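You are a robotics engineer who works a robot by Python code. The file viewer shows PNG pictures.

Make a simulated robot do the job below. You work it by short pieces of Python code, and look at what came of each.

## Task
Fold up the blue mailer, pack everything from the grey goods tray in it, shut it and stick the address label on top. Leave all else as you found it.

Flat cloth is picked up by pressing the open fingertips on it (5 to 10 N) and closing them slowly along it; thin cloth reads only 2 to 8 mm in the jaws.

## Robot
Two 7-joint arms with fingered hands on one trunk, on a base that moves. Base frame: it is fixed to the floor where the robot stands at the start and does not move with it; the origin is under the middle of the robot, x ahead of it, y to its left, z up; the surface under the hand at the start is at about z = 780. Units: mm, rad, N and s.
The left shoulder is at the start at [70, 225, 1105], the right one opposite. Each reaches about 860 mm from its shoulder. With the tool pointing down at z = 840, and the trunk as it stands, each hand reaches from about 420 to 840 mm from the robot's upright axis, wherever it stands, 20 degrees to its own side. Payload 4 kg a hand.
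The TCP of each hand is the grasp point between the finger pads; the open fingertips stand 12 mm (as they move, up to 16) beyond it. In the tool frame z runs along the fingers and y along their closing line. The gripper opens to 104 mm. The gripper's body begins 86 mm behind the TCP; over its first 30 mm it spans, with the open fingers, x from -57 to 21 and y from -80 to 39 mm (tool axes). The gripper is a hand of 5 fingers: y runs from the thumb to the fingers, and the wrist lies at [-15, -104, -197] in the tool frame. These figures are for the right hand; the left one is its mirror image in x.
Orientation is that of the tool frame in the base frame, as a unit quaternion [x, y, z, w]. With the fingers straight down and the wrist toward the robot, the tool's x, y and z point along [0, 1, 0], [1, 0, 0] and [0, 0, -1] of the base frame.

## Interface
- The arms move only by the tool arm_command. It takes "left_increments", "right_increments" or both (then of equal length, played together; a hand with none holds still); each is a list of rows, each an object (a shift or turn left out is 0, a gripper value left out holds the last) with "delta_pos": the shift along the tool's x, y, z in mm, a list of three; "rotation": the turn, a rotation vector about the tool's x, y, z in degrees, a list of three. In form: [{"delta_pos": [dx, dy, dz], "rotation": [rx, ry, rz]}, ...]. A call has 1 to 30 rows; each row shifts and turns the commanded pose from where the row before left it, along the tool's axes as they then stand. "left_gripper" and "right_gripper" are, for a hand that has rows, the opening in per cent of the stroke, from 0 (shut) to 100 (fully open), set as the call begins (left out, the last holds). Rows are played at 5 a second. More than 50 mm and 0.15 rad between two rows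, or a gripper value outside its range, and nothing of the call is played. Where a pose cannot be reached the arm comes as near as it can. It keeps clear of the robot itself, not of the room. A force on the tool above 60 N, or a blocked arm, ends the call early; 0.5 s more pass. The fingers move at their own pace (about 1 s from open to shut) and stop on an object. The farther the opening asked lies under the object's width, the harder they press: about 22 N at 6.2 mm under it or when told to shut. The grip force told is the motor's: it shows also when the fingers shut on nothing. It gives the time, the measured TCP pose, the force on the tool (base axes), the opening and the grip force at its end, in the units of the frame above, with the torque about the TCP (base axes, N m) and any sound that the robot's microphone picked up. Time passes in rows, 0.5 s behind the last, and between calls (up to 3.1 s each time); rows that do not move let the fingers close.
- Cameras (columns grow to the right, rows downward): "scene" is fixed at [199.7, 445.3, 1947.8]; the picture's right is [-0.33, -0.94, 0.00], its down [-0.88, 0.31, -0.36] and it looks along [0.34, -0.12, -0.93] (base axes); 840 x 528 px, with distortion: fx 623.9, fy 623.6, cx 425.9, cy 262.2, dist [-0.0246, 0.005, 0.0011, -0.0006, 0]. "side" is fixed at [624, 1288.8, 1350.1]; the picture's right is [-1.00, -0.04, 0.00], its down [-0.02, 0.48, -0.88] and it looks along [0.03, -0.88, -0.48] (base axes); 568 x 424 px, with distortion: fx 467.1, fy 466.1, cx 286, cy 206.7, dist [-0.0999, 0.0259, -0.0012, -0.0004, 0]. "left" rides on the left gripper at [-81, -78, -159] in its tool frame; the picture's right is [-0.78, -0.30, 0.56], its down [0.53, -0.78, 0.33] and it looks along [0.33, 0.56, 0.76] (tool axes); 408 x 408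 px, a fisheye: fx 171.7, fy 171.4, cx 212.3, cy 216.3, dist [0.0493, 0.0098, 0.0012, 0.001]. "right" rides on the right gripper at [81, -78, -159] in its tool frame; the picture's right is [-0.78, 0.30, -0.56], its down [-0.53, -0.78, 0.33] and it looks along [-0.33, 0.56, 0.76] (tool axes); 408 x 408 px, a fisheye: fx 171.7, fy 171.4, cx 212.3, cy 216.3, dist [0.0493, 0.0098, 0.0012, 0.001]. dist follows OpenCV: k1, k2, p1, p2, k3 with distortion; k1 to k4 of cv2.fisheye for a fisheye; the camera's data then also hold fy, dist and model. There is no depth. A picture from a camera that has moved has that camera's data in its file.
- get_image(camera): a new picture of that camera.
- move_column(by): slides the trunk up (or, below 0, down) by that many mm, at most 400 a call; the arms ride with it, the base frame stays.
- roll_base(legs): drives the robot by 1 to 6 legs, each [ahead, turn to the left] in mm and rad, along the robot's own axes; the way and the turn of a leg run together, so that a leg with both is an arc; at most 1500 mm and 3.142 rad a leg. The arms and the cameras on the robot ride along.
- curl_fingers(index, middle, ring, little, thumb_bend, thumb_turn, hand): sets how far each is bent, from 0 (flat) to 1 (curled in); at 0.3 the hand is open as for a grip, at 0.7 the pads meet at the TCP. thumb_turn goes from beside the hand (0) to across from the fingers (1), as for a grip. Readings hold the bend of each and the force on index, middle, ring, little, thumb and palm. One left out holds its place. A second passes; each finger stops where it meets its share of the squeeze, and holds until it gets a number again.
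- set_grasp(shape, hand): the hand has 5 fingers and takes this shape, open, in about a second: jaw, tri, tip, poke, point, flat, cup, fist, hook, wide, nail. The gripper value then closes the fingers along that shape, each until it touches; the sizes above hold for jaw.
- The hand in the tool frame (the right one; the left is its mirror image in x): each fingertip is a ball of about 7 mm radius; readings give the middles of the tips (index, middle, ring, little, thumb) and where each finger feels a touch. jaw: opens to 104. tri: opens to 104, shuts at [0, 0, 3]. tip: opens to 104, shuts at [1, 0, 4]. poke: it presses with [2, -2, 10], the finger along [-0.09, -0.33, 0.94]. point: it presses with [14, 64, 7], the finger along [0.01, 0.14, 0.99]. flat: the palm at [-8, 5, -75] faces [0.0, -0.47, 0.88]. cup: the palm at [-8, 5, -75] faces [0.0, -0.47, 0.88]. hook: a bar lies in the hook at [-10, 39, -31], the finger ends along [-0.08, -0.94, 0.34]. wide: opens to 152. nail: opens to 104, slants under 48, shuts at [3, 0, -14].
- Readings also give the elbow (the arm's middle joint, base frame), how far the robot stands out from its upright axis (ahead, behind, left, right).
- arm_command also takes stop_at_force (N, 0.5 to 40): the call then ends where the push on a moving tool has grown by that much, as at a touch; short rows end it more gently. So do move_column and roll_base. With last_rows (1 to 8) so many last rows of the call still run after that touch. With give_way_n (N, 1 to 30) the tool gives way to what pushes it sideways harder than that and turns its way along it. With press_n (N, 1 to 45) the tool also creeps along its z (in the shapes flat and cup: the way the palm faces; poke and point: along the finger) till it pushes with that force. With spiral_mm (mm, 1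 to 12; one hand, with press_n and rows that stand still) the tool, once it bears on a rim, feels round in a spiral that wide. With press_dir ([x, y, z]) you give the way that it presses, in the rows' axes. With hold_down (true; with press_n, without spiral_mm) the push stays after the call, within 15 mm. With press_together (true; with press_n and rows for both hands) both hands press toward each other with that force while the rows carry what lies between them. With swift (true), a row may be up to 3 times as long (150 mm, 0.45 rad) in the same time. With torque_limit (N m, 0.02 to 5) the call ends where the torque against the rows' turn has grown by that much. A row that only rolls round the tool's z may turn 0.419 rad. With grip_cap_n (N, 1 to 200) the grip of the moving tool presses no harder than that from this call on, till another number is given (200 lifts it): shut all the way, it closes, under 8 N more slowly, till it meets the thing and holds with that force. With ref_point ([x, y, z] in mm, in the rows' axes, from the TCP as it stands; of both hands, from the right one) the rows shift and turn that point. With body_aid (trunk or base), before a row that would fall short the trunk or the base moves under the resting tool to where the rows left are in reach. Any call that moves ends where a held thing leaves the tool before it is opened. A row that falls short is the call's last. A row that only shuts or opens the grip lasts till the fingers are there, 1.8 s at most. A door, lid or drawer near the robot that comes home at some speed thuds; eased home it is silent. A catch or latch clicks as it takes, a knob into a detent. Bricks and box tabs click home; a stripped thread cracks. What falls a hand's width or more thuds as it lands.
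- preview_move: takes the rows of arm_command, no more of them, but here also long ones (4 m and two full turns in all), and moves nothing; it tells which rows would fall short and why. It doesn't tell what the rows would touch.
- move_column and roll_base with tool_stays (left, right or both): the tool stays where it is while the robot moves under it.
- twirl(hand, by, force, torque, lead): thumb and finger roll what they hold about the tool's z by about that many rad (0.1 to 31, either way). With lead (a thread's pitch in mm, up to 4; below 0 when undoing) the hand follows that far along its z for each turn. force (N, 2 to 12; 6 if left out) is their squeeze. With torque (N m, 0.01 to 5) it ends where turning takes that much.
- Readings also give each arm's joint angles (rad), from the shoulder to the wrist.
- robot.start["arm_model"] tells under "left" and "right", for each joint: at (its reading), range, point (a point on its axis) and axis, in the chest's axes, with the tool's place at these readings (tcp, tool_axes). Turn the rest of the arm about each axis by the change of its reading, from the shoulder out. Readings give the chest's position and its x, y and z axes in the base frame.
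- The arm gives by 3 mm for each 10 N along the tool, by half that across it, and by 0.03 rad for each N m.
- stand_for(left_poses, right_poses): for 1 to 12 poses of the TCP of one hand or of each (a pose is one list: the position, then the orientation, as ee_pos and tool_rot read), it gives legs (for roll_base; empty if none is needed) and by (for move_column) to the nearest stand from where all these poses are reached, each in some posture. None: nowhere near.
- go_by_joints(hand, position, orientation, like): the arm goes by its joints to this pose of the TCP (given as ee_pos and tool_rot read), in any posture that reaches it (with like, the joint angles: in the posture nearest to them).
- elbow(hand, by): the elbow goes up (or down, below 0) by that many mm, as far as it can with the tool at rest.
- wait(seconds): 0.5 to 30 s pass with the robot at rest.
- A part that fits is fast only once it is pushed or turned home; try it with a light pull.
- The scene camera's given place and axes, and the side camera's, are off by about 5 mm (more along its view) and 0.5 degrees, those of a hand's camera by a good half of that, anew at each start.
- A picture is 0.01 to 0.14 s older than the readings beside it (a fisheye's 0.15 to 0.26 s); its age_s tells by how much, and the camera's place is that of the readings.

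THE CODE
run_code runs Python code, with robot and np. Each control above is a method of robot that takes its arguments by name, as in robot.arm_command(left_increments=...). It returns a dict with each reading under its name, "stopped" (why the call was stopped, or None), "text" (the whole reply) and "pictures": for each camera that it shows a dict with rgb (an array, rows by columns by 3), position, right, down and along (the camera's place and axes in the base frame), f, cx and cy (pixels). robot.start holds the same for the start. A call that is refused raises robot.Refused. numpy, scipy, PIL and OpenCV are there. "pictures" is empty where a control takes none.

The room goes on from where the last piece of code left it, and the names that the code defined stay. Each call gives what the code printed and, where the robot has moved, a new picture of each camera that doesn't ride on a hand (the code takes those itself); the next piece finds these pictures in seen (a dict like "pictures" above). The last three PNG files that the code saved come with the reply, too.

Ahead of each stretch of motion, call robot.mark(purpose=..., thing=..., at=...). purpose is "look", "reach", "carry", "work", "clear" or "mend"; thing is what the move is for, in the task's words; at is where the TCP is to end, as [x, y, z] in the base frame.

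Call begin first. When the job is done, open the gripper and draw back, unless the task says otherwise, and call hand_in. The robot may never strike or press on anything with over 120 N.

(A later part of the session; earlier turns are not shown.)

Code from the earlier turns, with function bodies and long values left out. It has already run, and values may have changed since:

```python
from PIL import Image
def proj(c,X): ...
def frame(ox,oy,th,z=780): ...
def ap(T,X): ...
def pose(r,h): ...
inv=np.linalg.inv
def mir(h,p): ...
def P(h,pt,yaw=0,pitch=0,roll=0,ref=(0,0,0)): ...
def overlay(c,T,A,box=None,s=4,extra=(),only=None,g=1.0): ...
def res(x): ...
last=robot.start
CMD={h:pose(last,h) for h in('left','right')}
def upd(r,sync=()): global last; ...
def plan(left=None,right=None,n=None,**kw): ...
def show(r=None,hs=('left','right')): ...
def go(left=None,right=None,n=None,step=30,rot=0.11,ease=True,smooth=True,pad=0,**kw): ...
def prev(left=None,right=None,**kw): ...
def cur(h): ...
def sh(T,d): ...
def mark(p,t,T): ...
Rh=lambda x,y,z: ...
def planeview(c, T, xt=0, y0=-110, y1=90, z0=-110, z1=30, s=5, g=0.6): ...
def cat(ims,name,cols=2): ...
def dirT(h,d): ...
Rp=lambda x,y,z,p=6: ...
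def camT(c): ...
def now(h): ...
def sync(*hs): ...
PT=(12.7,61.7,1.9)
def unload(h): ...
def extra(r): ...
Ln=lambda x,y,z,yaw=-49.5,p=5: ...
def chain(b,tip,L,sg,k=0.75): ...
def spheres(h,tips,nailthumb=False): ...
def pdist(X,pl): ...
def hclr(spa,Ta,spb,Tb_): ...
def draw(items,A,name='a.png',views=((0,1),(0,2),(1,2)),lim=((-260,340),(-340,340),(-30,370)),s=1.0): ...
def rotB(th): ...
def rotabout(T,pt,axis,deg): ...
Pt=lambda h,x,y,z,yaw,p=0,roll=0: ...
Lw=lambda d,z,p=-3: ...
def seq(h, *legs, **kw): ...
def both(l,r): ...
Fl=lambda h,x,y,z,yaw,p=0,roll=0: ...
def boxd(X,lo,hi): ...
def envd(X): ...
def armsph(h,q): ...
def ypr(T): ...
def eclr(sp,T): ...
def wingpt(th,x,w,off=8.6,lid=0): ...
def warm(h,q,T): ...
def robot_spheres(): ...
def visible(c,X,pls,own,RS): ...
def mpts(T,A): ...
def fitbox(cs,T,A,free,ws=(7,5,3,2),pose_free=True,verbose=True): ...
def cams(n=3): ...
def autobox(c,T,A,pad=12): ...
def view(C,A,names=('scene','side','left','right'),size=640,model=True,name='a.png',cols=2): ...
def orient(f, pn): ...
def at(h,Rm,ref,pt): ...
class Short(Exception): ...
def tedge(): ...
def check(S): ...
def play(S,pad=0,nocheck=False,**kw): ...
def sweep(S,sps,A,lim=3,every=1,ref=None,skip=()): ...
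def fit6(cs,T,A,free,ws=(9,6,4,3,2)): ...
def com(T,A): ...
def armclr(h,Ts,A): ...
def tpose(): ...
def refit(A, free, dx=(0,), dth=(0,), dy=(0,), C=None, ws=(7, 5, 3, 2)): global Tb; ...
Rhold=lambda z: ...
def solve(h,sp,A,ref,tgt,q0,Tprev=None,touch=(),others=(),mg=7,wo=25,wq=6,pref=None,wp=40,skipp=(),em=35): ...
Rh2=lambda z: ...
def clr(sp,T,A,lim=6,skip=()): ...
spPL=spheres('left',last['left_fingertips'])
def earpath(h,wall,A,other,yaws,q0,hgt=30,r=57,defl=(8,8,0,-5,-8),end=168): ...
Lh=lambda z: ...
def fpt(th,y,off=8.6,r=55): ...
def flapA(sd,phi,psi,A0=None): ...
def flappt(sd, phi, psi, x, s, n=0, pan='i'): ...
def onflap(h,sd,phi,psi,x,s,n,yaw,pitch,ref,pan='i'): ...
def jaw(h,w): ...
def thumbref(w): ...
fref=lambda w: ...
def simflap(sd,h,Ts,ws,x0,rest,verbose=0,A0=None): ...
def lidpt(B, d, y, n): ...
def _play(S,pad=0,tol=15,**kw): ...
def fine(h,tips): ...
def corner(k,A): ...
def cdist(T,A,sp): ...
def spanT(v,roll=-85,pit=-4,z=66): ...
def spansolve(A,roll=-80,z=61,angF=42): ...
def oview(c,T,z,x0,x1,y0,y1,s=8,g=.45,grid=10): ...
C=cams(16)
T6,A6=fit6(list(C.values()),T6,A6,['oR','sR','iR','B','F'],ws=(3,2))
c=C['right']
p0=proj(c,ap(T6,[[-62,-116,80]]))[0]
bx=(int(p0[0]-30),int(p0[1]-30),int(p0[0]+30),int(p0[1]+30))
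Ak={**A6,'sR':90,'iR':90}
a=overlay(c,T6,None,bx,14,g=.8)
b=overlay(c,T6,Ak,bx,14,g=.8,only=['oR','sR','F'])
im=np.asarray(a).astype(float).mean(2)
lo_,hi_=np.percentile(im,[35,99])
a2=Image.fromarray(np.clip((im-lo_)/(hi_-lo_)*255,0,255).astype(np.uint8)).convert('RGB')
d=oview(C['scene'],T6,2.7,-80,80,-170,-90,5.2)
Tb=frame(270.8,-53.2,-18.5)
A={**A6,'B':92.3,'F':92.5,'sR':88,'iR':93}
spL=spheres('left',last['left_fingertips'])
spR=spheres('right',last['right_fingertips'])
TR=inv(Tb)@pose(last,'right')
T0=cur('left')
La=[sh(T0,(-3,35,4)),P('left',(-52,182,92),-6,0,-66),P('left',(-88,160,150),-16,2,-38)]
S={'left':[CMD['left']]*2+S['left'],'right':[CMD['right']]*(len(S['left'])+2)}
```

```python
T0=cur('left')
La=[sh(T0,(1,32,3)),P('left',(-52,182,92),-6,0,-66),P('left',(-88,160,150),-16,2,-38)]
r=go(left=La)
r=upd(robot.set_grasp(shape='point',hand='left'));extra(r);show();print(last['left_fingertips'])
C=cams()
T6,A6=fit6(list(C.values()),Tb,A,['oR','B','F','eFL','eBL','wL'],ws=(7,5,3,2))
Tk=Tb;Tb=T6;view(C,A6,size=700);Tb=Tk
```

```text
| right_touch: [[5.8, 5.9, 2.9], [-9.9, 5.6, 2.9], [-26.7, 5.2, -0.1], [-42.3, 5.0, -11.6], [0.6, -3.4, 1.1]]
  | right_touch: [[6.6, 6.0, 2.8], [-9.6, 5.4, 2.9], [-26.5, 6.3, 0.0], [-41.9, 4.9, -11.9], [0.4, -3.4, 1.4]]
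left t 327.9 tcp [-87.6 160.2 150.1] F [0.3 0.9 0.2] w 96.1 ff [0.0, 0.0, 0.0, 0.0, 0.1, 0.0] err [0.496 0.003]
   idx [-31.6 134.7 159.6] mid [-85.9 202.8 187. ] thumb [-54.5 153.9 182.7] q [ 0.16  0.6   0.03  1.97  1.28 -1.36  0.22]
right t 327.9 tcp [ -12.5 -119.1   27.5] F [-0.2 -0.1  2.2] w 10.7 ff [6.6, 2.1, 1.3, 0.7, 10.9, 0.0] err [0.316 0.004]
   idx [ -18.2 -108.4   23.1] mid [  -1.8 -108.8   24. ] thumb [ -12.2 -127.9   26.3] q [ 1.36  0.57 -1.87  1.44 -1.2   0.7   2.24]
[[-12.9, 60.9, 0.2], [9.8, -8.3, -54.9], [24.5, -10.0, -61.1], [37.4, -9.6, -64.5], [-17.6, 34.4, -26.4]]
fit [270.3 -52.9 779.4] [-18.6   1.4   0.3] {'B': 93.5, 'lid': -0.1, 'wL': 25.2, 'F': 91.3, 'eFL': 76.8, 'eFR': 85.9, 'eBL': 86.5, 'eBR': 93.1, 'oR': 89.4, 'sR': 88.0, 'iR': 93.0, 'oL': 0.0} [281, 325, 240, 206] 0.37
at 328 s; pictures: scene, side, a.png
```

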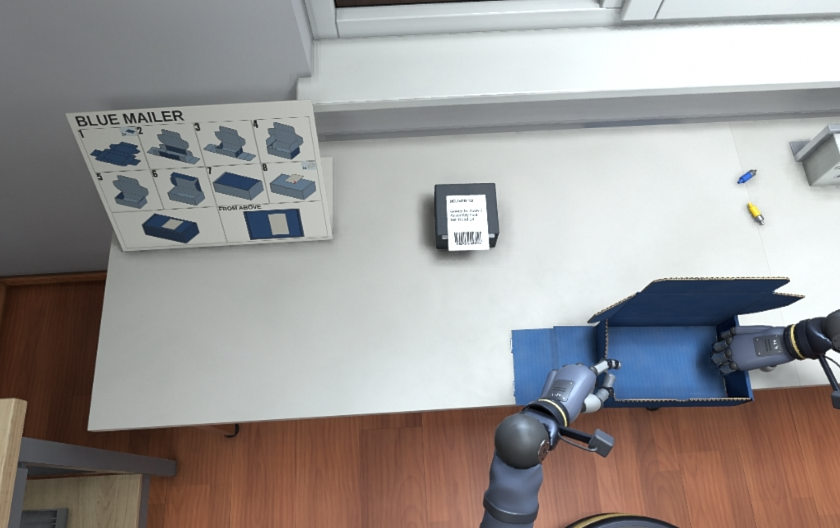

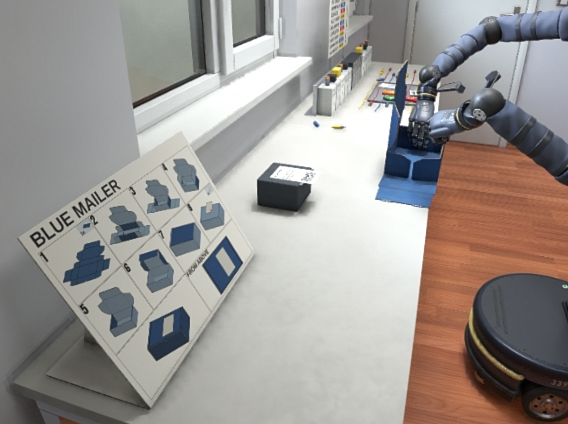

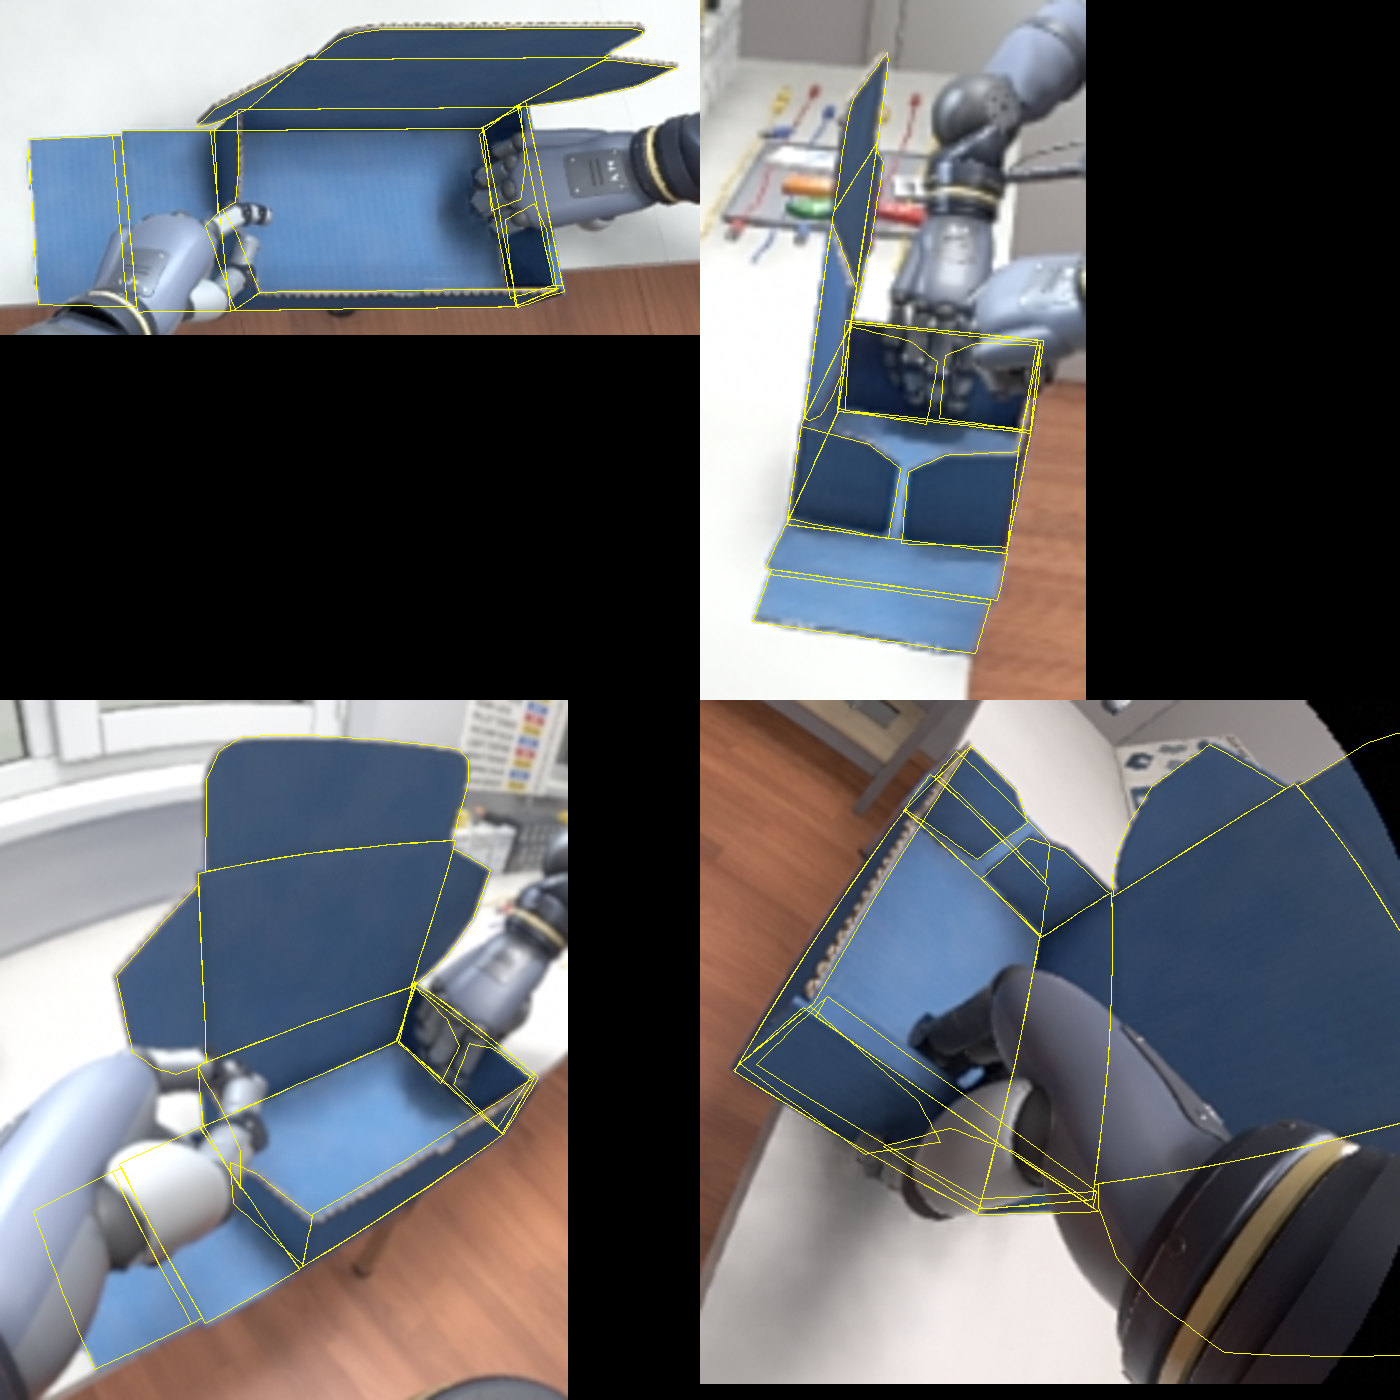

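```python
Tb,A=fitbox(list(C.values()),Tb,{**A6,'B':92.2,'F':92.6},['oR','B','F'],ws=(3,2));print(tedge(),tpose())
spR=spheres('right',last['right_fingertips']);TR=inv(Tb)@pose(last,'right')
ys=(ap(TR,last['right_fingertips'][4])[1]+ap(TR,last['right_fingertips'][0])[1])/2;print('sandwich',ys)
Tt=Pt('left',-46,-115.5,100,-25,4,-8);print(hclr(spPL,Tt,spR,TR),hclr(spPL,sh(Tt,(0,0,-14)),spR,TR))
S=plan(left=[Pt('left',-48,10,150,-22,4,-20),Pt('left',-49,-95,122,-25,4,-10),Tt]);sweep(S,{'left':spPL},A,8)
print([hclr(spPL,inv(Tb)@T,spR,TR)[0] for T in S['left']])
r=play(S);show()
C=cams()
ims=[]
for k,s,rr in(('left',9,45),('right',9,45)):
    c=C[k];p0=proj(c,ap(Tb,[[-46,-116,84]]))[0];bx=(int(p0[0]-rr),int(p0[1]-rr),int(p0[0]+rr),int(p0[1]+rr));ims.append(overlay(c,Tb,A,bx,s,g=.5,only=['oR','sR','iR','F'],extra=[ap(pose(last,'left'),last['left_fingertips'][0])]))
cat(ims,'a.png',2)
```

```text
fit [270.6 -52.9 -18.6] {'B': 92.3, 'lid': -0.1, 'wL': 25.2, 'F': 92.6, 'eFL': 76.8, 'eFR': 85.9, 'eBL': 86.5, 'eBR': 93.1, 'oR': 89.1, 'sR': 88.0, 'iR': 93.0, 'oL': 0.0} [277, 325, 237, 221] 0.38
[-42. -51. -59. -66. -74.] (array([58.4, 42.9]), -3.5)
sandwich -118.35608092695973
(9, 'idx2', 'palm') (12, 'idx2', 'palm')
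[192, 178, 157, 130, 98, 64, 33, 14, 9, 9, 9]
  | right_touch: [[5.5, 5.8, 4.1], [-10.0, 6.0, 3.9], [-27.3, 6.2, 0.5], -, [0.3, -2.4, 1.0]]
left t 330.5 tcp [-98.4 -80.8  94.9] F [ 0.1  0.3 -0.5] w 96.1 ff [0.0, 0.1, 0.1, 0.1, 0.0, 0.1] err [3.113 0.007]
   idx [ -48.6 -117.8  100.4] mid [-100.6  -59.7  150.4] thumb [ -77.3 -105.4  126.5] q [ 0.4   0.21 -0.8   2.05  0.28 -1.44  0.51]
right t 330.5 tcp [ -12.1 -119.6   27.6] F [-0.4 -0.6  2.1] w 10.5 ff [6.9, 2.4, 1.0, 0.3, 10.8, 0.0] err [0.141 0.004]
   idx [ -17.8 -108.8   23.2] mid [  -1.4 -109.2   24.1] thumb [ -11.7 -128.4   26.4] q [ 1.36  0.57 -1.87  1.44 -1.2   0.7   2.24]
at 331 s; pictures: scene, side, a.png
```

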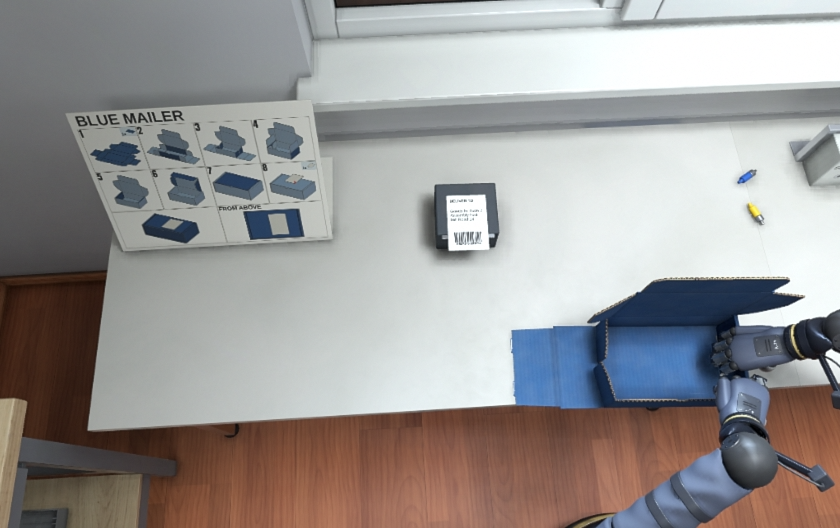

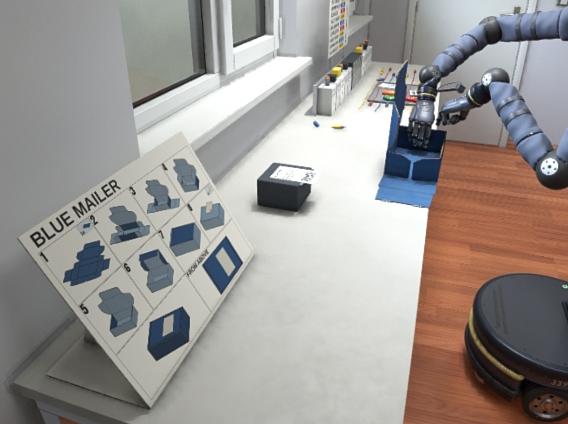

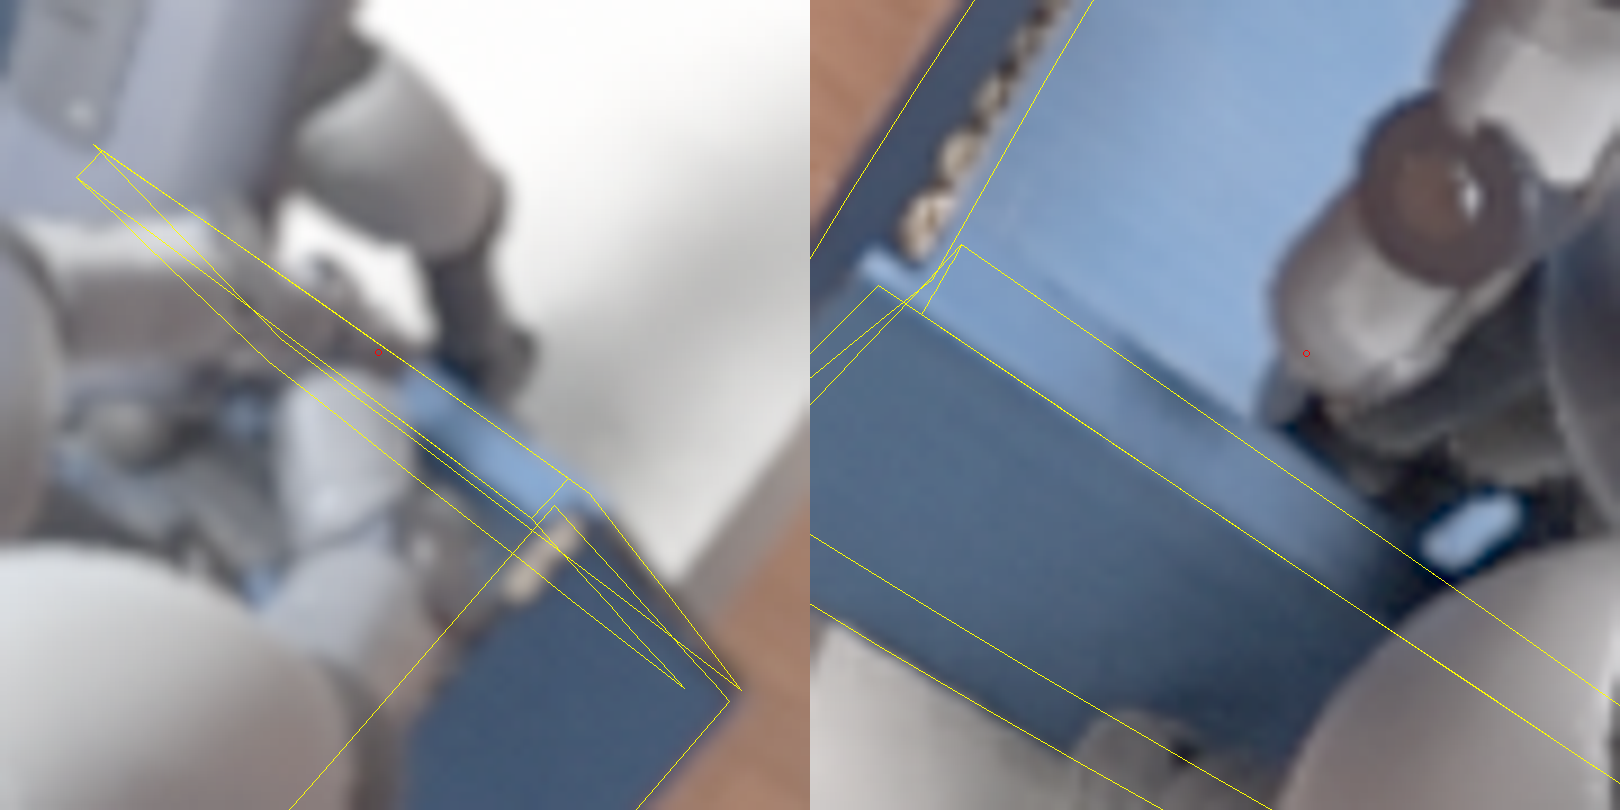

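```python
mark('work','right inner wall of the mailer',sh(cur('left'),(0,1.5,-12)))
r=go(left=[sh(cur('left'),(1,1.5,-9))],n=3)
r=go(left=[sh(cur('left'),(0,0,-2))],n=8,press_n=20,press_dir=dirT('left',(0,0,-1)),hold_down=True);show();print([k for k in last if k not in robot.start])
```

```text
| right_touch: [[5.8, 6.6, 4.3], [-10.1, 5.5, 2.7], [-27.4, 6.1, 0.0], -, [-0.2, -2.6, 1.5]]
  | left_still pressing with: 20
  | left_touch: [[-10.8, 61.1, -6.8], -, -, -, -]
  | right_touch: [[6.1, 7.8, 3.6], [-11.3, 7.1, 3.0], [-26.3, 5.3, -0.2], -, [1.0, -1.8, 1.3]]
left t 333.5 tcp [-97.2 -81.4  64. ] F [ 1.3 -6.3  5.4] w 0.1 ff [7.1, 0.1, 0.0, 0.0, 0.0, 0.0] err [0. 0.]
   idx [ -44.8 -122.5   73.1] mid [-100.3  -59.4  119.1] thumb [ -77.1 -105.7   96.4] q [ 0.34  0.24 -0.81  2.    0.25 -1.32  0.49]
right t 333.5 tcp [ -13.1 -118.2   27.9] F [-0.7  4.  -0.5] w 10.1 ff [9.5, 2.9, 0.7, 0.1, 9.0, 0.0] err [1.817 0.008]
   idx [ -18.2 -106.4   23.3] mid [  -1.7 -106.5   24.4] thumb [ -13.9 -125.3   27.5] q [ 1.36  0.57 -1.87  1.44 -1.2   0.7   2.24]
['left_still pressing with', 'left_touch', 'right_touch', "left joints allow a turn about the tool's z of"]
at 334 s; pictures: scene, side
```

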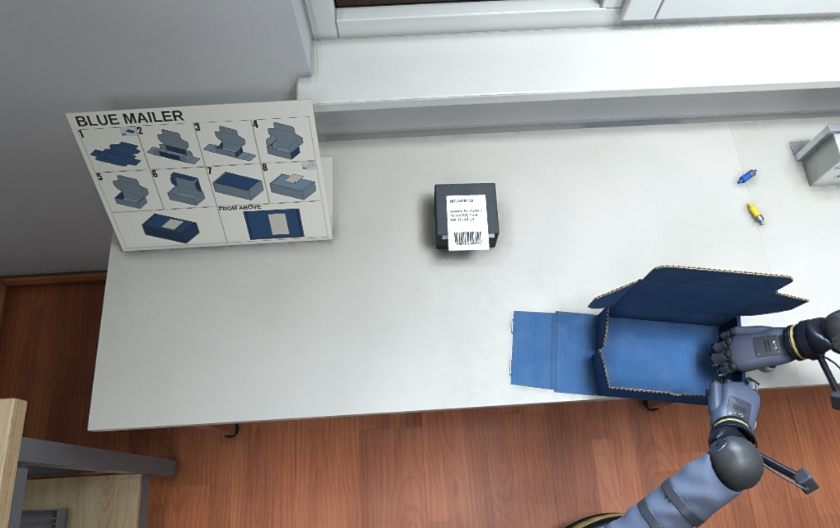

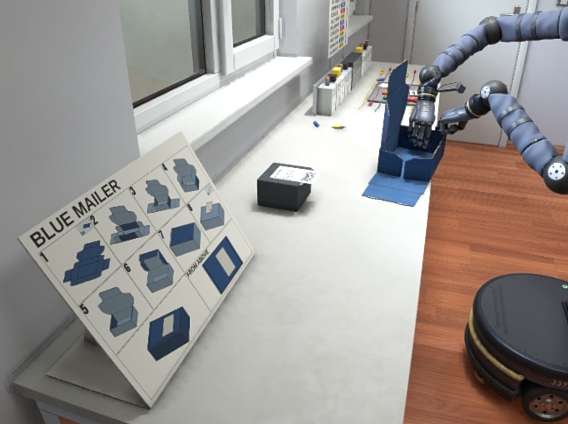

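```python
C=cams(6)
Tg=rotabout(Tb,ap(Tb,[-12,-118,0]),(0,0,1),-7)
T6,A6=fit6(list(C.values()),Tg,A,['oR','B','F'],ws=(9,7,5,3,2))
Tk=Tb;Tb=T6;view(C,A6,size=700);Tb=Tk
```

```text
fit [280.1 -54.8 779.8] [-24.4   0.6   0.2] {'B': 92.4, 'lid': -0.1, 'wL': 25.2, 'F': 88.9, 'eFL': 76.8, 'eFR': 85.9, 'eBL': 86.5, 'eBR': 93.1, 'oR': 89.7, 'sR': 88.0, 'iR': 93.0, 'oL': 0.0} [284, 354, 61, 98] 0.31
at 334 s; pictures: a.png
```

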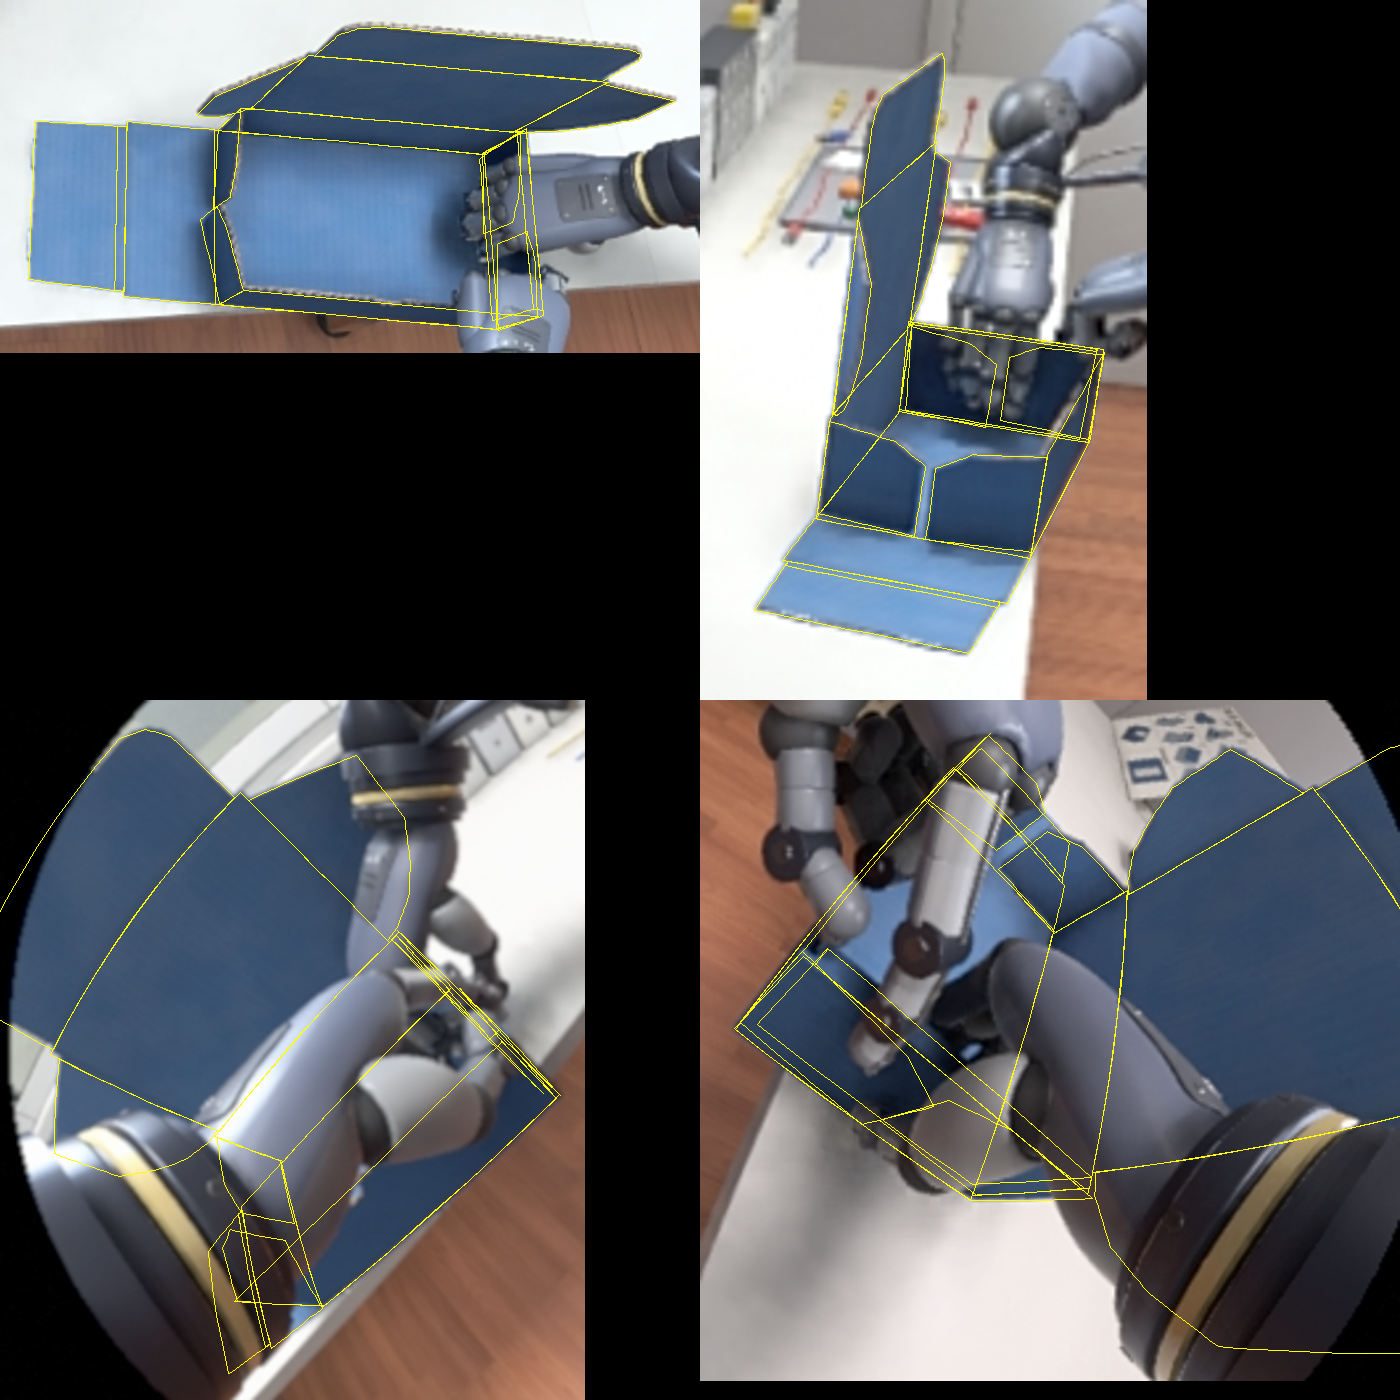

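```python
mark('mend','right inner wall of the mailer',Pt('left',-48,-114,90,-15,32))
T0=cur('left');tip=ap(T0,mir('left',PT));print(tip)
r=go(left=[sh(T0,(-3,-2,28)),Pt('left',-56,-116,112,-20,32,-4)],n=8,tol=30);sync('left');show()
C=cams(6)
T6,A6=fit6(list(C.values()),rotabout(T6,ap(Tb,[-12,-118,0]),(0,0,1),1.5),A6,['oR','B','F'],ws=(9,7,5,3,2))
Tk=Tb;Tb=T6;view(C,A6,size=700);Tb=Tk
```

```text
[ -47.17691074 -119.29526094   69.42691098]
  | right_touch: [[6.2, 8.6, 3.7], [-10.7, 4.3, 2.6], -, -, [0.1, -3.4, 0.2]]
left t 335.6 tcp [-102.8  -84.6   76.5] F [-0.2 -0.5  1.3] w 0.1 ff [0.0, 0.1, 0.0, 0.0, 0.0, 0.0] err [1.477 0.002]
   idx [ -56.3 -113.7  109.8] mid [-132.4  -60.   121.8] thumb [ -95.7 -102.8  117.3] q [ 0.04  0.26 -0.87  2.1  -0.43 -0.9   0.73]
right t 335.6 tcp [ -10.9 -120.7   28.1] F [-0.7 -0.1  2.2] w 9.6 ff [9.1, 1.6, 0.2, 0.0, 10.9, 0.0] err [1.72  0.006]
   idx [ -16.4 -109.3   23.3] mid [   2.1 -109.9   24.6] thumb [ -12.1 -129.2   27.3] q [ 1.36  0.57 -1.87  1.44 -1.2   0.7   2.24]
fit [283.2 -58.9 780. ] [-26.    1.1   0.1] {'B': 92.2, 'lid': -0.1, 'wL': 25.2, 'F': 91.6, 'eFL': 76.8, 'eFR': 85.9, 'eBL': 86.5, 'eBR': 93.1, 'oR': 89.4, 'sR': 88.0, 'iR': 93.0, 'oL': 0.0} [308, 355, 112, 136] 0.37
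at 336 s; pictures: scene, side, a.png
```

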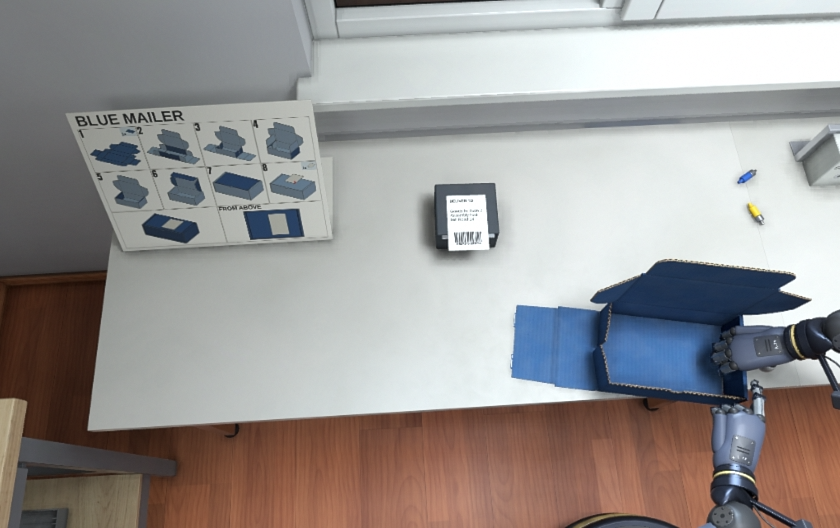

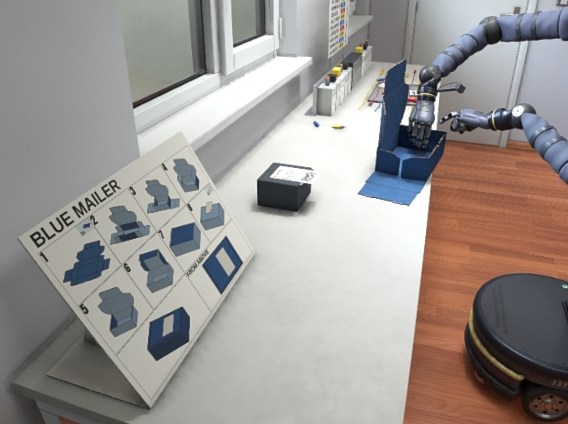

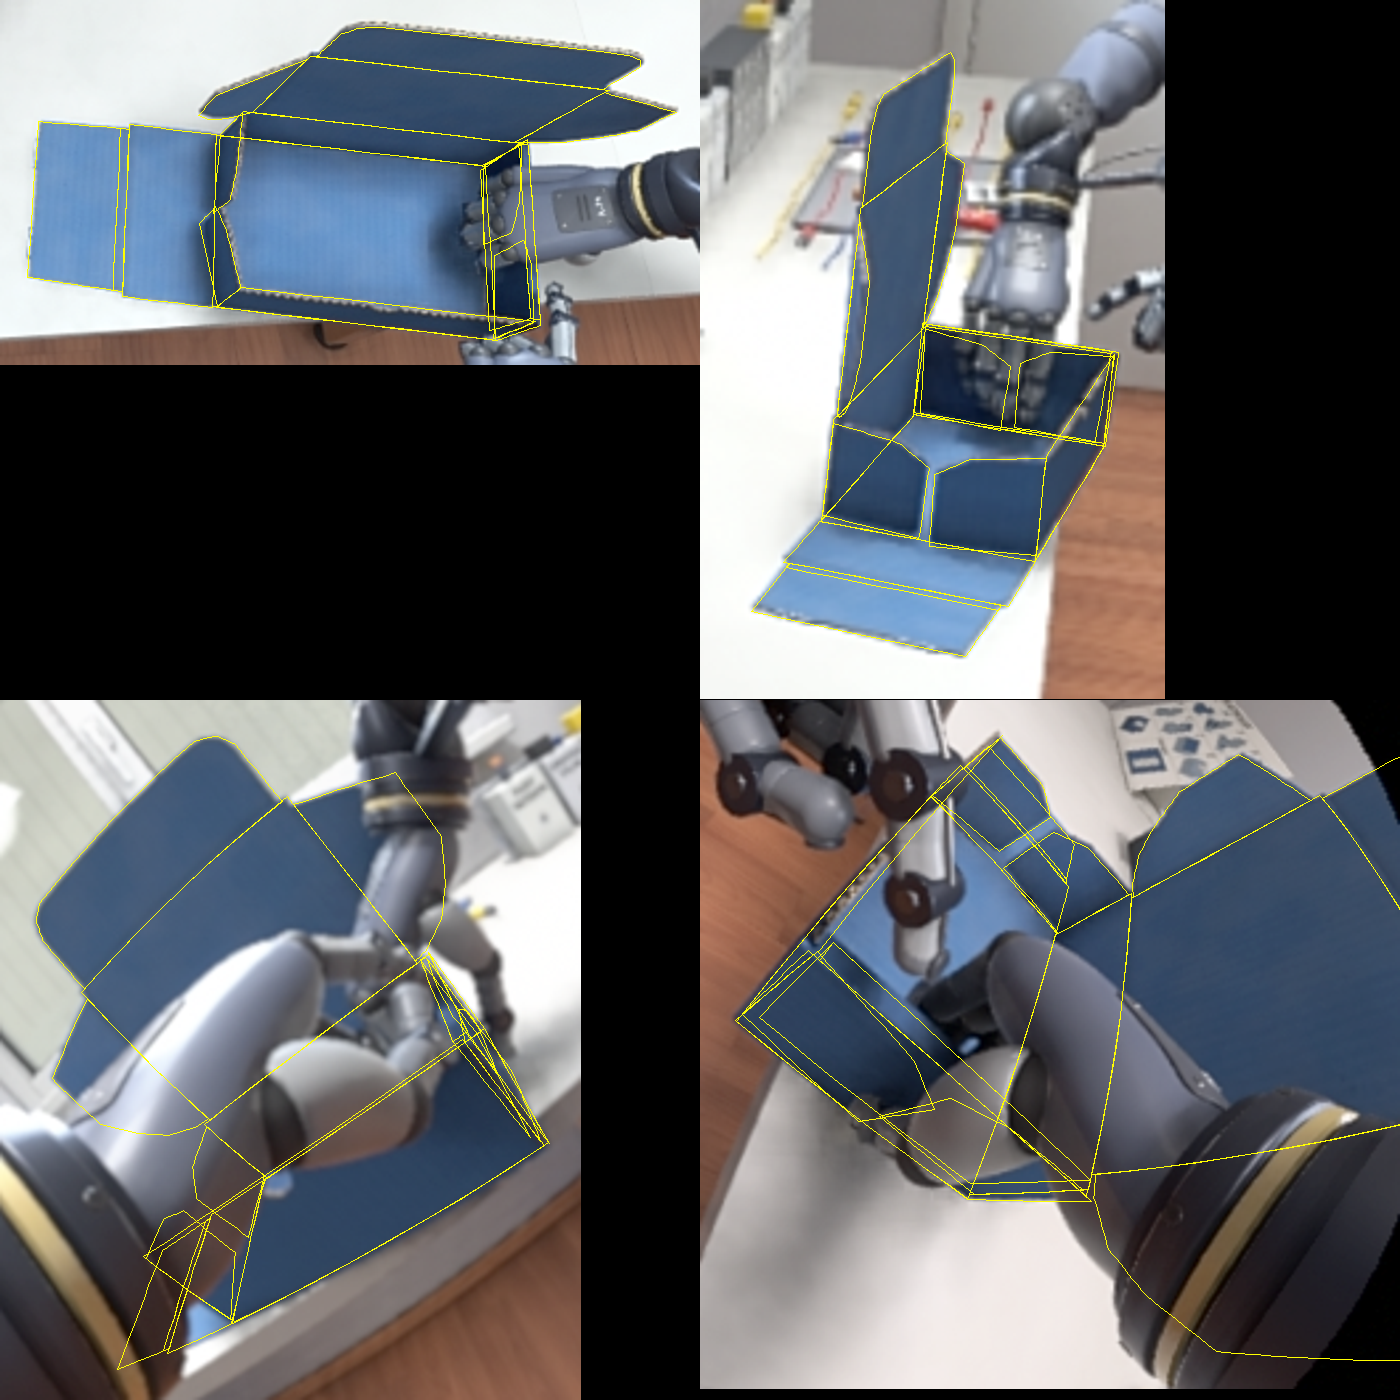

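```python
Tb,A=fitbox(list(C.values()),frame(283.2,-58.9,-26),{**A6,'B':91.3,'F':92.4},['oR','B','F'],ws=(3,2));print(tedge(),tpose())
show()
spR=spheres('right',last['right_fingertips']);TR=inv(Tb)@pose(last,'right');spLn=spheres('left',last['left_fingertips']);PTn=mir('left',last['left_fingertips'][0])
Tt=P('left',(-47,-114,96),-10,32,-2,PTn);print(hclr(spLn,sh(Tt,(0,0,-9)),spR,TR),clr(spLn,sh(Tt,(0,0,-9)),A,8))
r=go(left=[Tt],n=4)
r=go(left=[sh(Tt,(0,0,-14))],n=5,ease=False,stop_at_force=2.5);show()
print(ap(inv(Tb)@pose(last,'left'),last['left_touch'][0]) if last.get('left_touch') else None)
```

```text
fit [283.4 -59.  -26. ] {'B': 91.3, 'lid': -0.1, 'wL': 25.2, 'F': 91.9, 'eFL': 76.8, 'eFR': 85.9, 'eBL': 86.5, 'eBR': 93.1, 'oR': 89.4, 'sR': 88.0, 'iR': 93.0, 'oL': 0.0} [309, 351, 114, 139] 0.32
[ -20.  -51.  -74.  -97. -121.] (array([72.4, 40.4]), -11.0)
left t 335.6 tcp [-105.1  -97.4   76.5] F [-0.1 -0.5  1.3] w 0.1 ff [0.0, 0.1, 0.0, 0.0, 0.0, 0.0] err [1.477 0.002]
   idx [ -55.2 -120.2  109.8] mid [-137.7  -76.9  121.8] thumb [ -95.7 -114.6  117.3] q [ 0.04  0.26 -0.87  2.1  -0.43 -0.9   0.73]
right t 335.6 tcp [  -9.3 -121.3   28.1] F [-0.7 -0.2  2.2] w 9.6 ff [9.1, 1.6, 0.2, 0.0, 10.9, 0.0] err [1.72  0.006]
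   idx [ -16.3 -110.7   23.3] mid [   2.2 -108.9   24.6] thumb [  -9.4 -129.8   27.3] q [ 1.36  0.57 -1.87  1.44 -1.2   0.7   2.24]
(18, 'idx3', 'idx1') {'idx3/eFR': 6.3, 'idx3/oR': 2.5, 'idx3/sR': -1.2, 'idx3/iR': -1.2}
  | right_touch: [[6.2, 7.8, 4.2], [-11.1, 4.8, 2.8], -, -, [-0.2, -3.2, 0.6]]
  | left_touch: [[-15.5, 60.7, 3.7], -, -, -, -]
  | right_touch: [[6.3, 6.7, 4.1], [-11.0, 4.5, 3.4], -, -, [-0.3, -3.7, 0.8]]
STOPPED: stopped in row 5 (left hand): the force on the tool changed by as much as was asked; the commanded pose now lies on the row's line, as far along as the tool got
left t 338.5 tcp [-94.7 -92.7  52. ] F [0.1 1.3 1.4] w 0.1 ff [1.4, 0.0, 0.0, 0.0, 0.0, 0.1] err [0. 0.]
   idx [ -45.  -114.7   86.1] mid [-129.2  -74.5   96.9] thumb [ -85.8 -110.7   92.6] q [ 0.02  0.24 -0.87  2.01 -0.54 -0.83  0.78]
right t 338.5 tcp [  -9.4 -121.4   28.5] F [0.1 0.2 0.3] w 9.2 ff [8.7, 1.5, 0.1, 0.0, 10.3, 0.0] err [1.857 0.006]
   idx [ -16.3 -110.8   23.7] mid [   2.1 -108.9   25. ] thumb [  -8.3 -129.    27.1] q [ 1.37  0.57 -1.87  1.44 -1.2   0.7   2.24]
[ -44.76658576 -116.33487164   81.77767573]
at 339 s; pictures: scene, side
```

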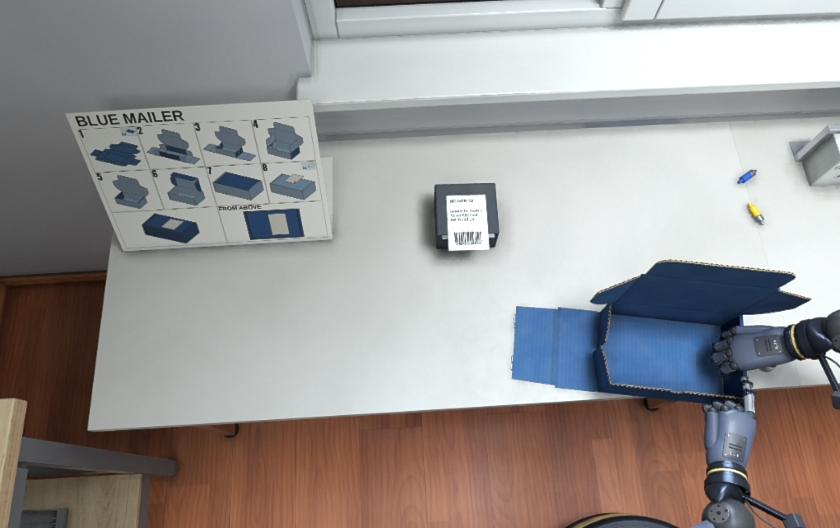

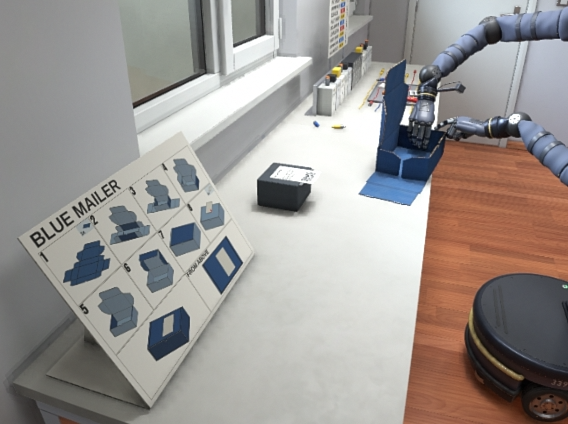

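```python
mark('work','right inner wall of the mailer',cur('left'))
r=go(left=[sh(cur('left'),(0,0,-1))],n=7,press_n=12,press_dir=dirT('left',(0,0,-1)),hold_down=True);show();print([k for k in last if k not in robot.start])
print(ap(inv(Tb)@pose(last,'left'),last['left_touch'][0]) if last.get('left_touch') else None)
```

```text
| left_still pressing with: 12
  | left_touch: [[-17.3, 71.4, 1.5], -, -, -, -]
  | right_touch: [[6.5, 5.6, 4.3], [-10.5, 4.9, 4.8], [-26.3, 3.7, -0.1], -, [-0.9, -4.4, 1.2]]
left t 340.4 tcp [-96.  -92.5  43.3] F [-2.   1.9 10.2] w 0.1 ff [10.0, 0.0, 0.1, 0.0, 0.1, 0.0] err [0. 0.]
   idx [ -44.7 -114.3   82.1] mid [-131.7  -73.9   87.1] thumb [ -88.1 -110.    84.3] q [-0.    0.24 -0.85  1.98 -0.59 -0.76  0.82]
right t 340.4 tcp [  -9.3 -121.5   28.3] F [ 2.6 -1.6 -0.3] w 9.1 ff [7.9, 1.6, 0.4, 0.1, 11.6, 0.0] err [1.921 0.004]
   idx [ -17.2 -113.3   25.5] mid [  -0.  -109.3   23.6] thumb [  -6.7 -129.8   27.4] q [ 1.37  0.57 -1.87  1.44 -1.2   0.7   2.24]
['left_still pressing with', 'left_touch', 'right_touch', "left joints allow a turn about the tool's z of"]
[ -39.46396618 -118.45553432   82.33073578]
at 340 s; pictures: scene, side
```

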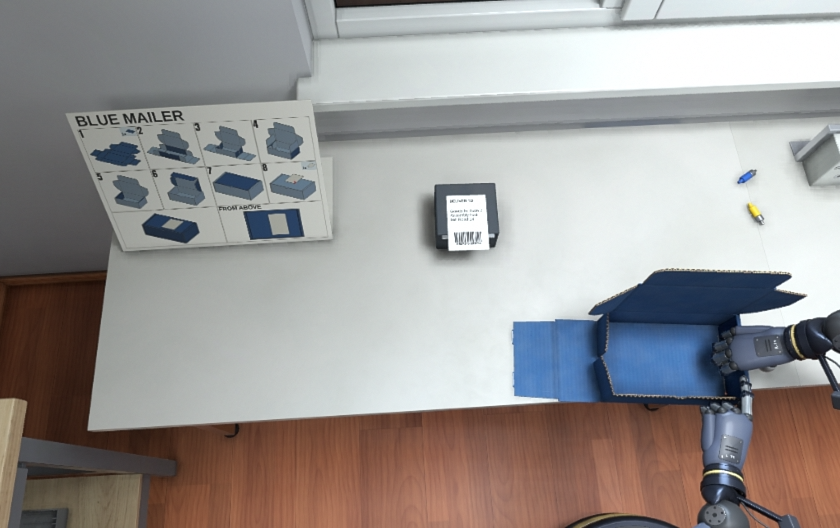

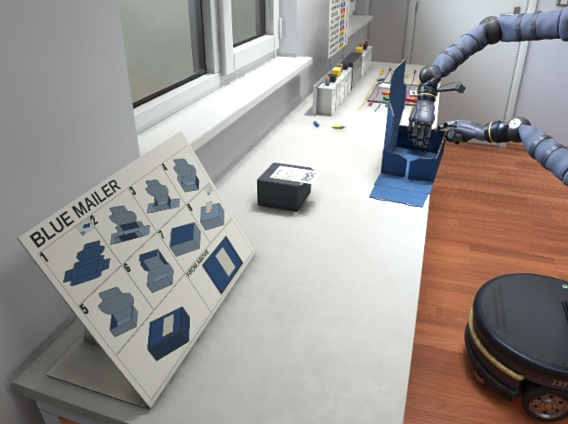

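```python
C=cams(10)
T6,A6=fit6(list(C.values()),rotabout(Tb,ap(Tb,[-12,-118,0]),(0,0,1),5.5),A,['oR','B','F'],ws=(9,7,5,3,2))
ims=[]
for k,s,rr in(('left',9,45),('right',9,45),('scene',11,37),('side',13,31)):
    c=C[k];p0=proj(c,ap(T6,[[-46,-116,70]]))[0];bx=(int(p0[0]-rr),int(p0[1]-rr),int(p0[0]+rr),int(p0[1]+rr));ims.append(overlay(c,T6,A6 if k!='scene' else None,bx,s,g=.5,only=['oR','sR','F'],extra=[ap(pose(last,'left'),last['left_fingertips'][0])]))
cat(ims,'a.png',2)
print(ap(inv(T6)@pose(last,'left'),[last['left_fingertips'][0],last['left_touch'][0]]))
```

```text
fit [274.5 -55.2 779.8] [-21.1   0.8   0.3] {'B': 91.6, 'lid': -0.1, 'wL': 25.2, 'F': 91.5, 'eFL': 76.8, 'eFR': 85.9, 'eBL': 86.5, 'eBR': 93.1, 'oR': 90.7, 'sR': 88.0, 'iR': 93.0, 'oL': 0.0} [291, 354, 111, 190] 0.4
[[ -45.83411588 -109.9405006    82.32817735]
 [ -41.01014138 -114.53866386   82.60415688]]
at 340 s; pictures: a.png
```

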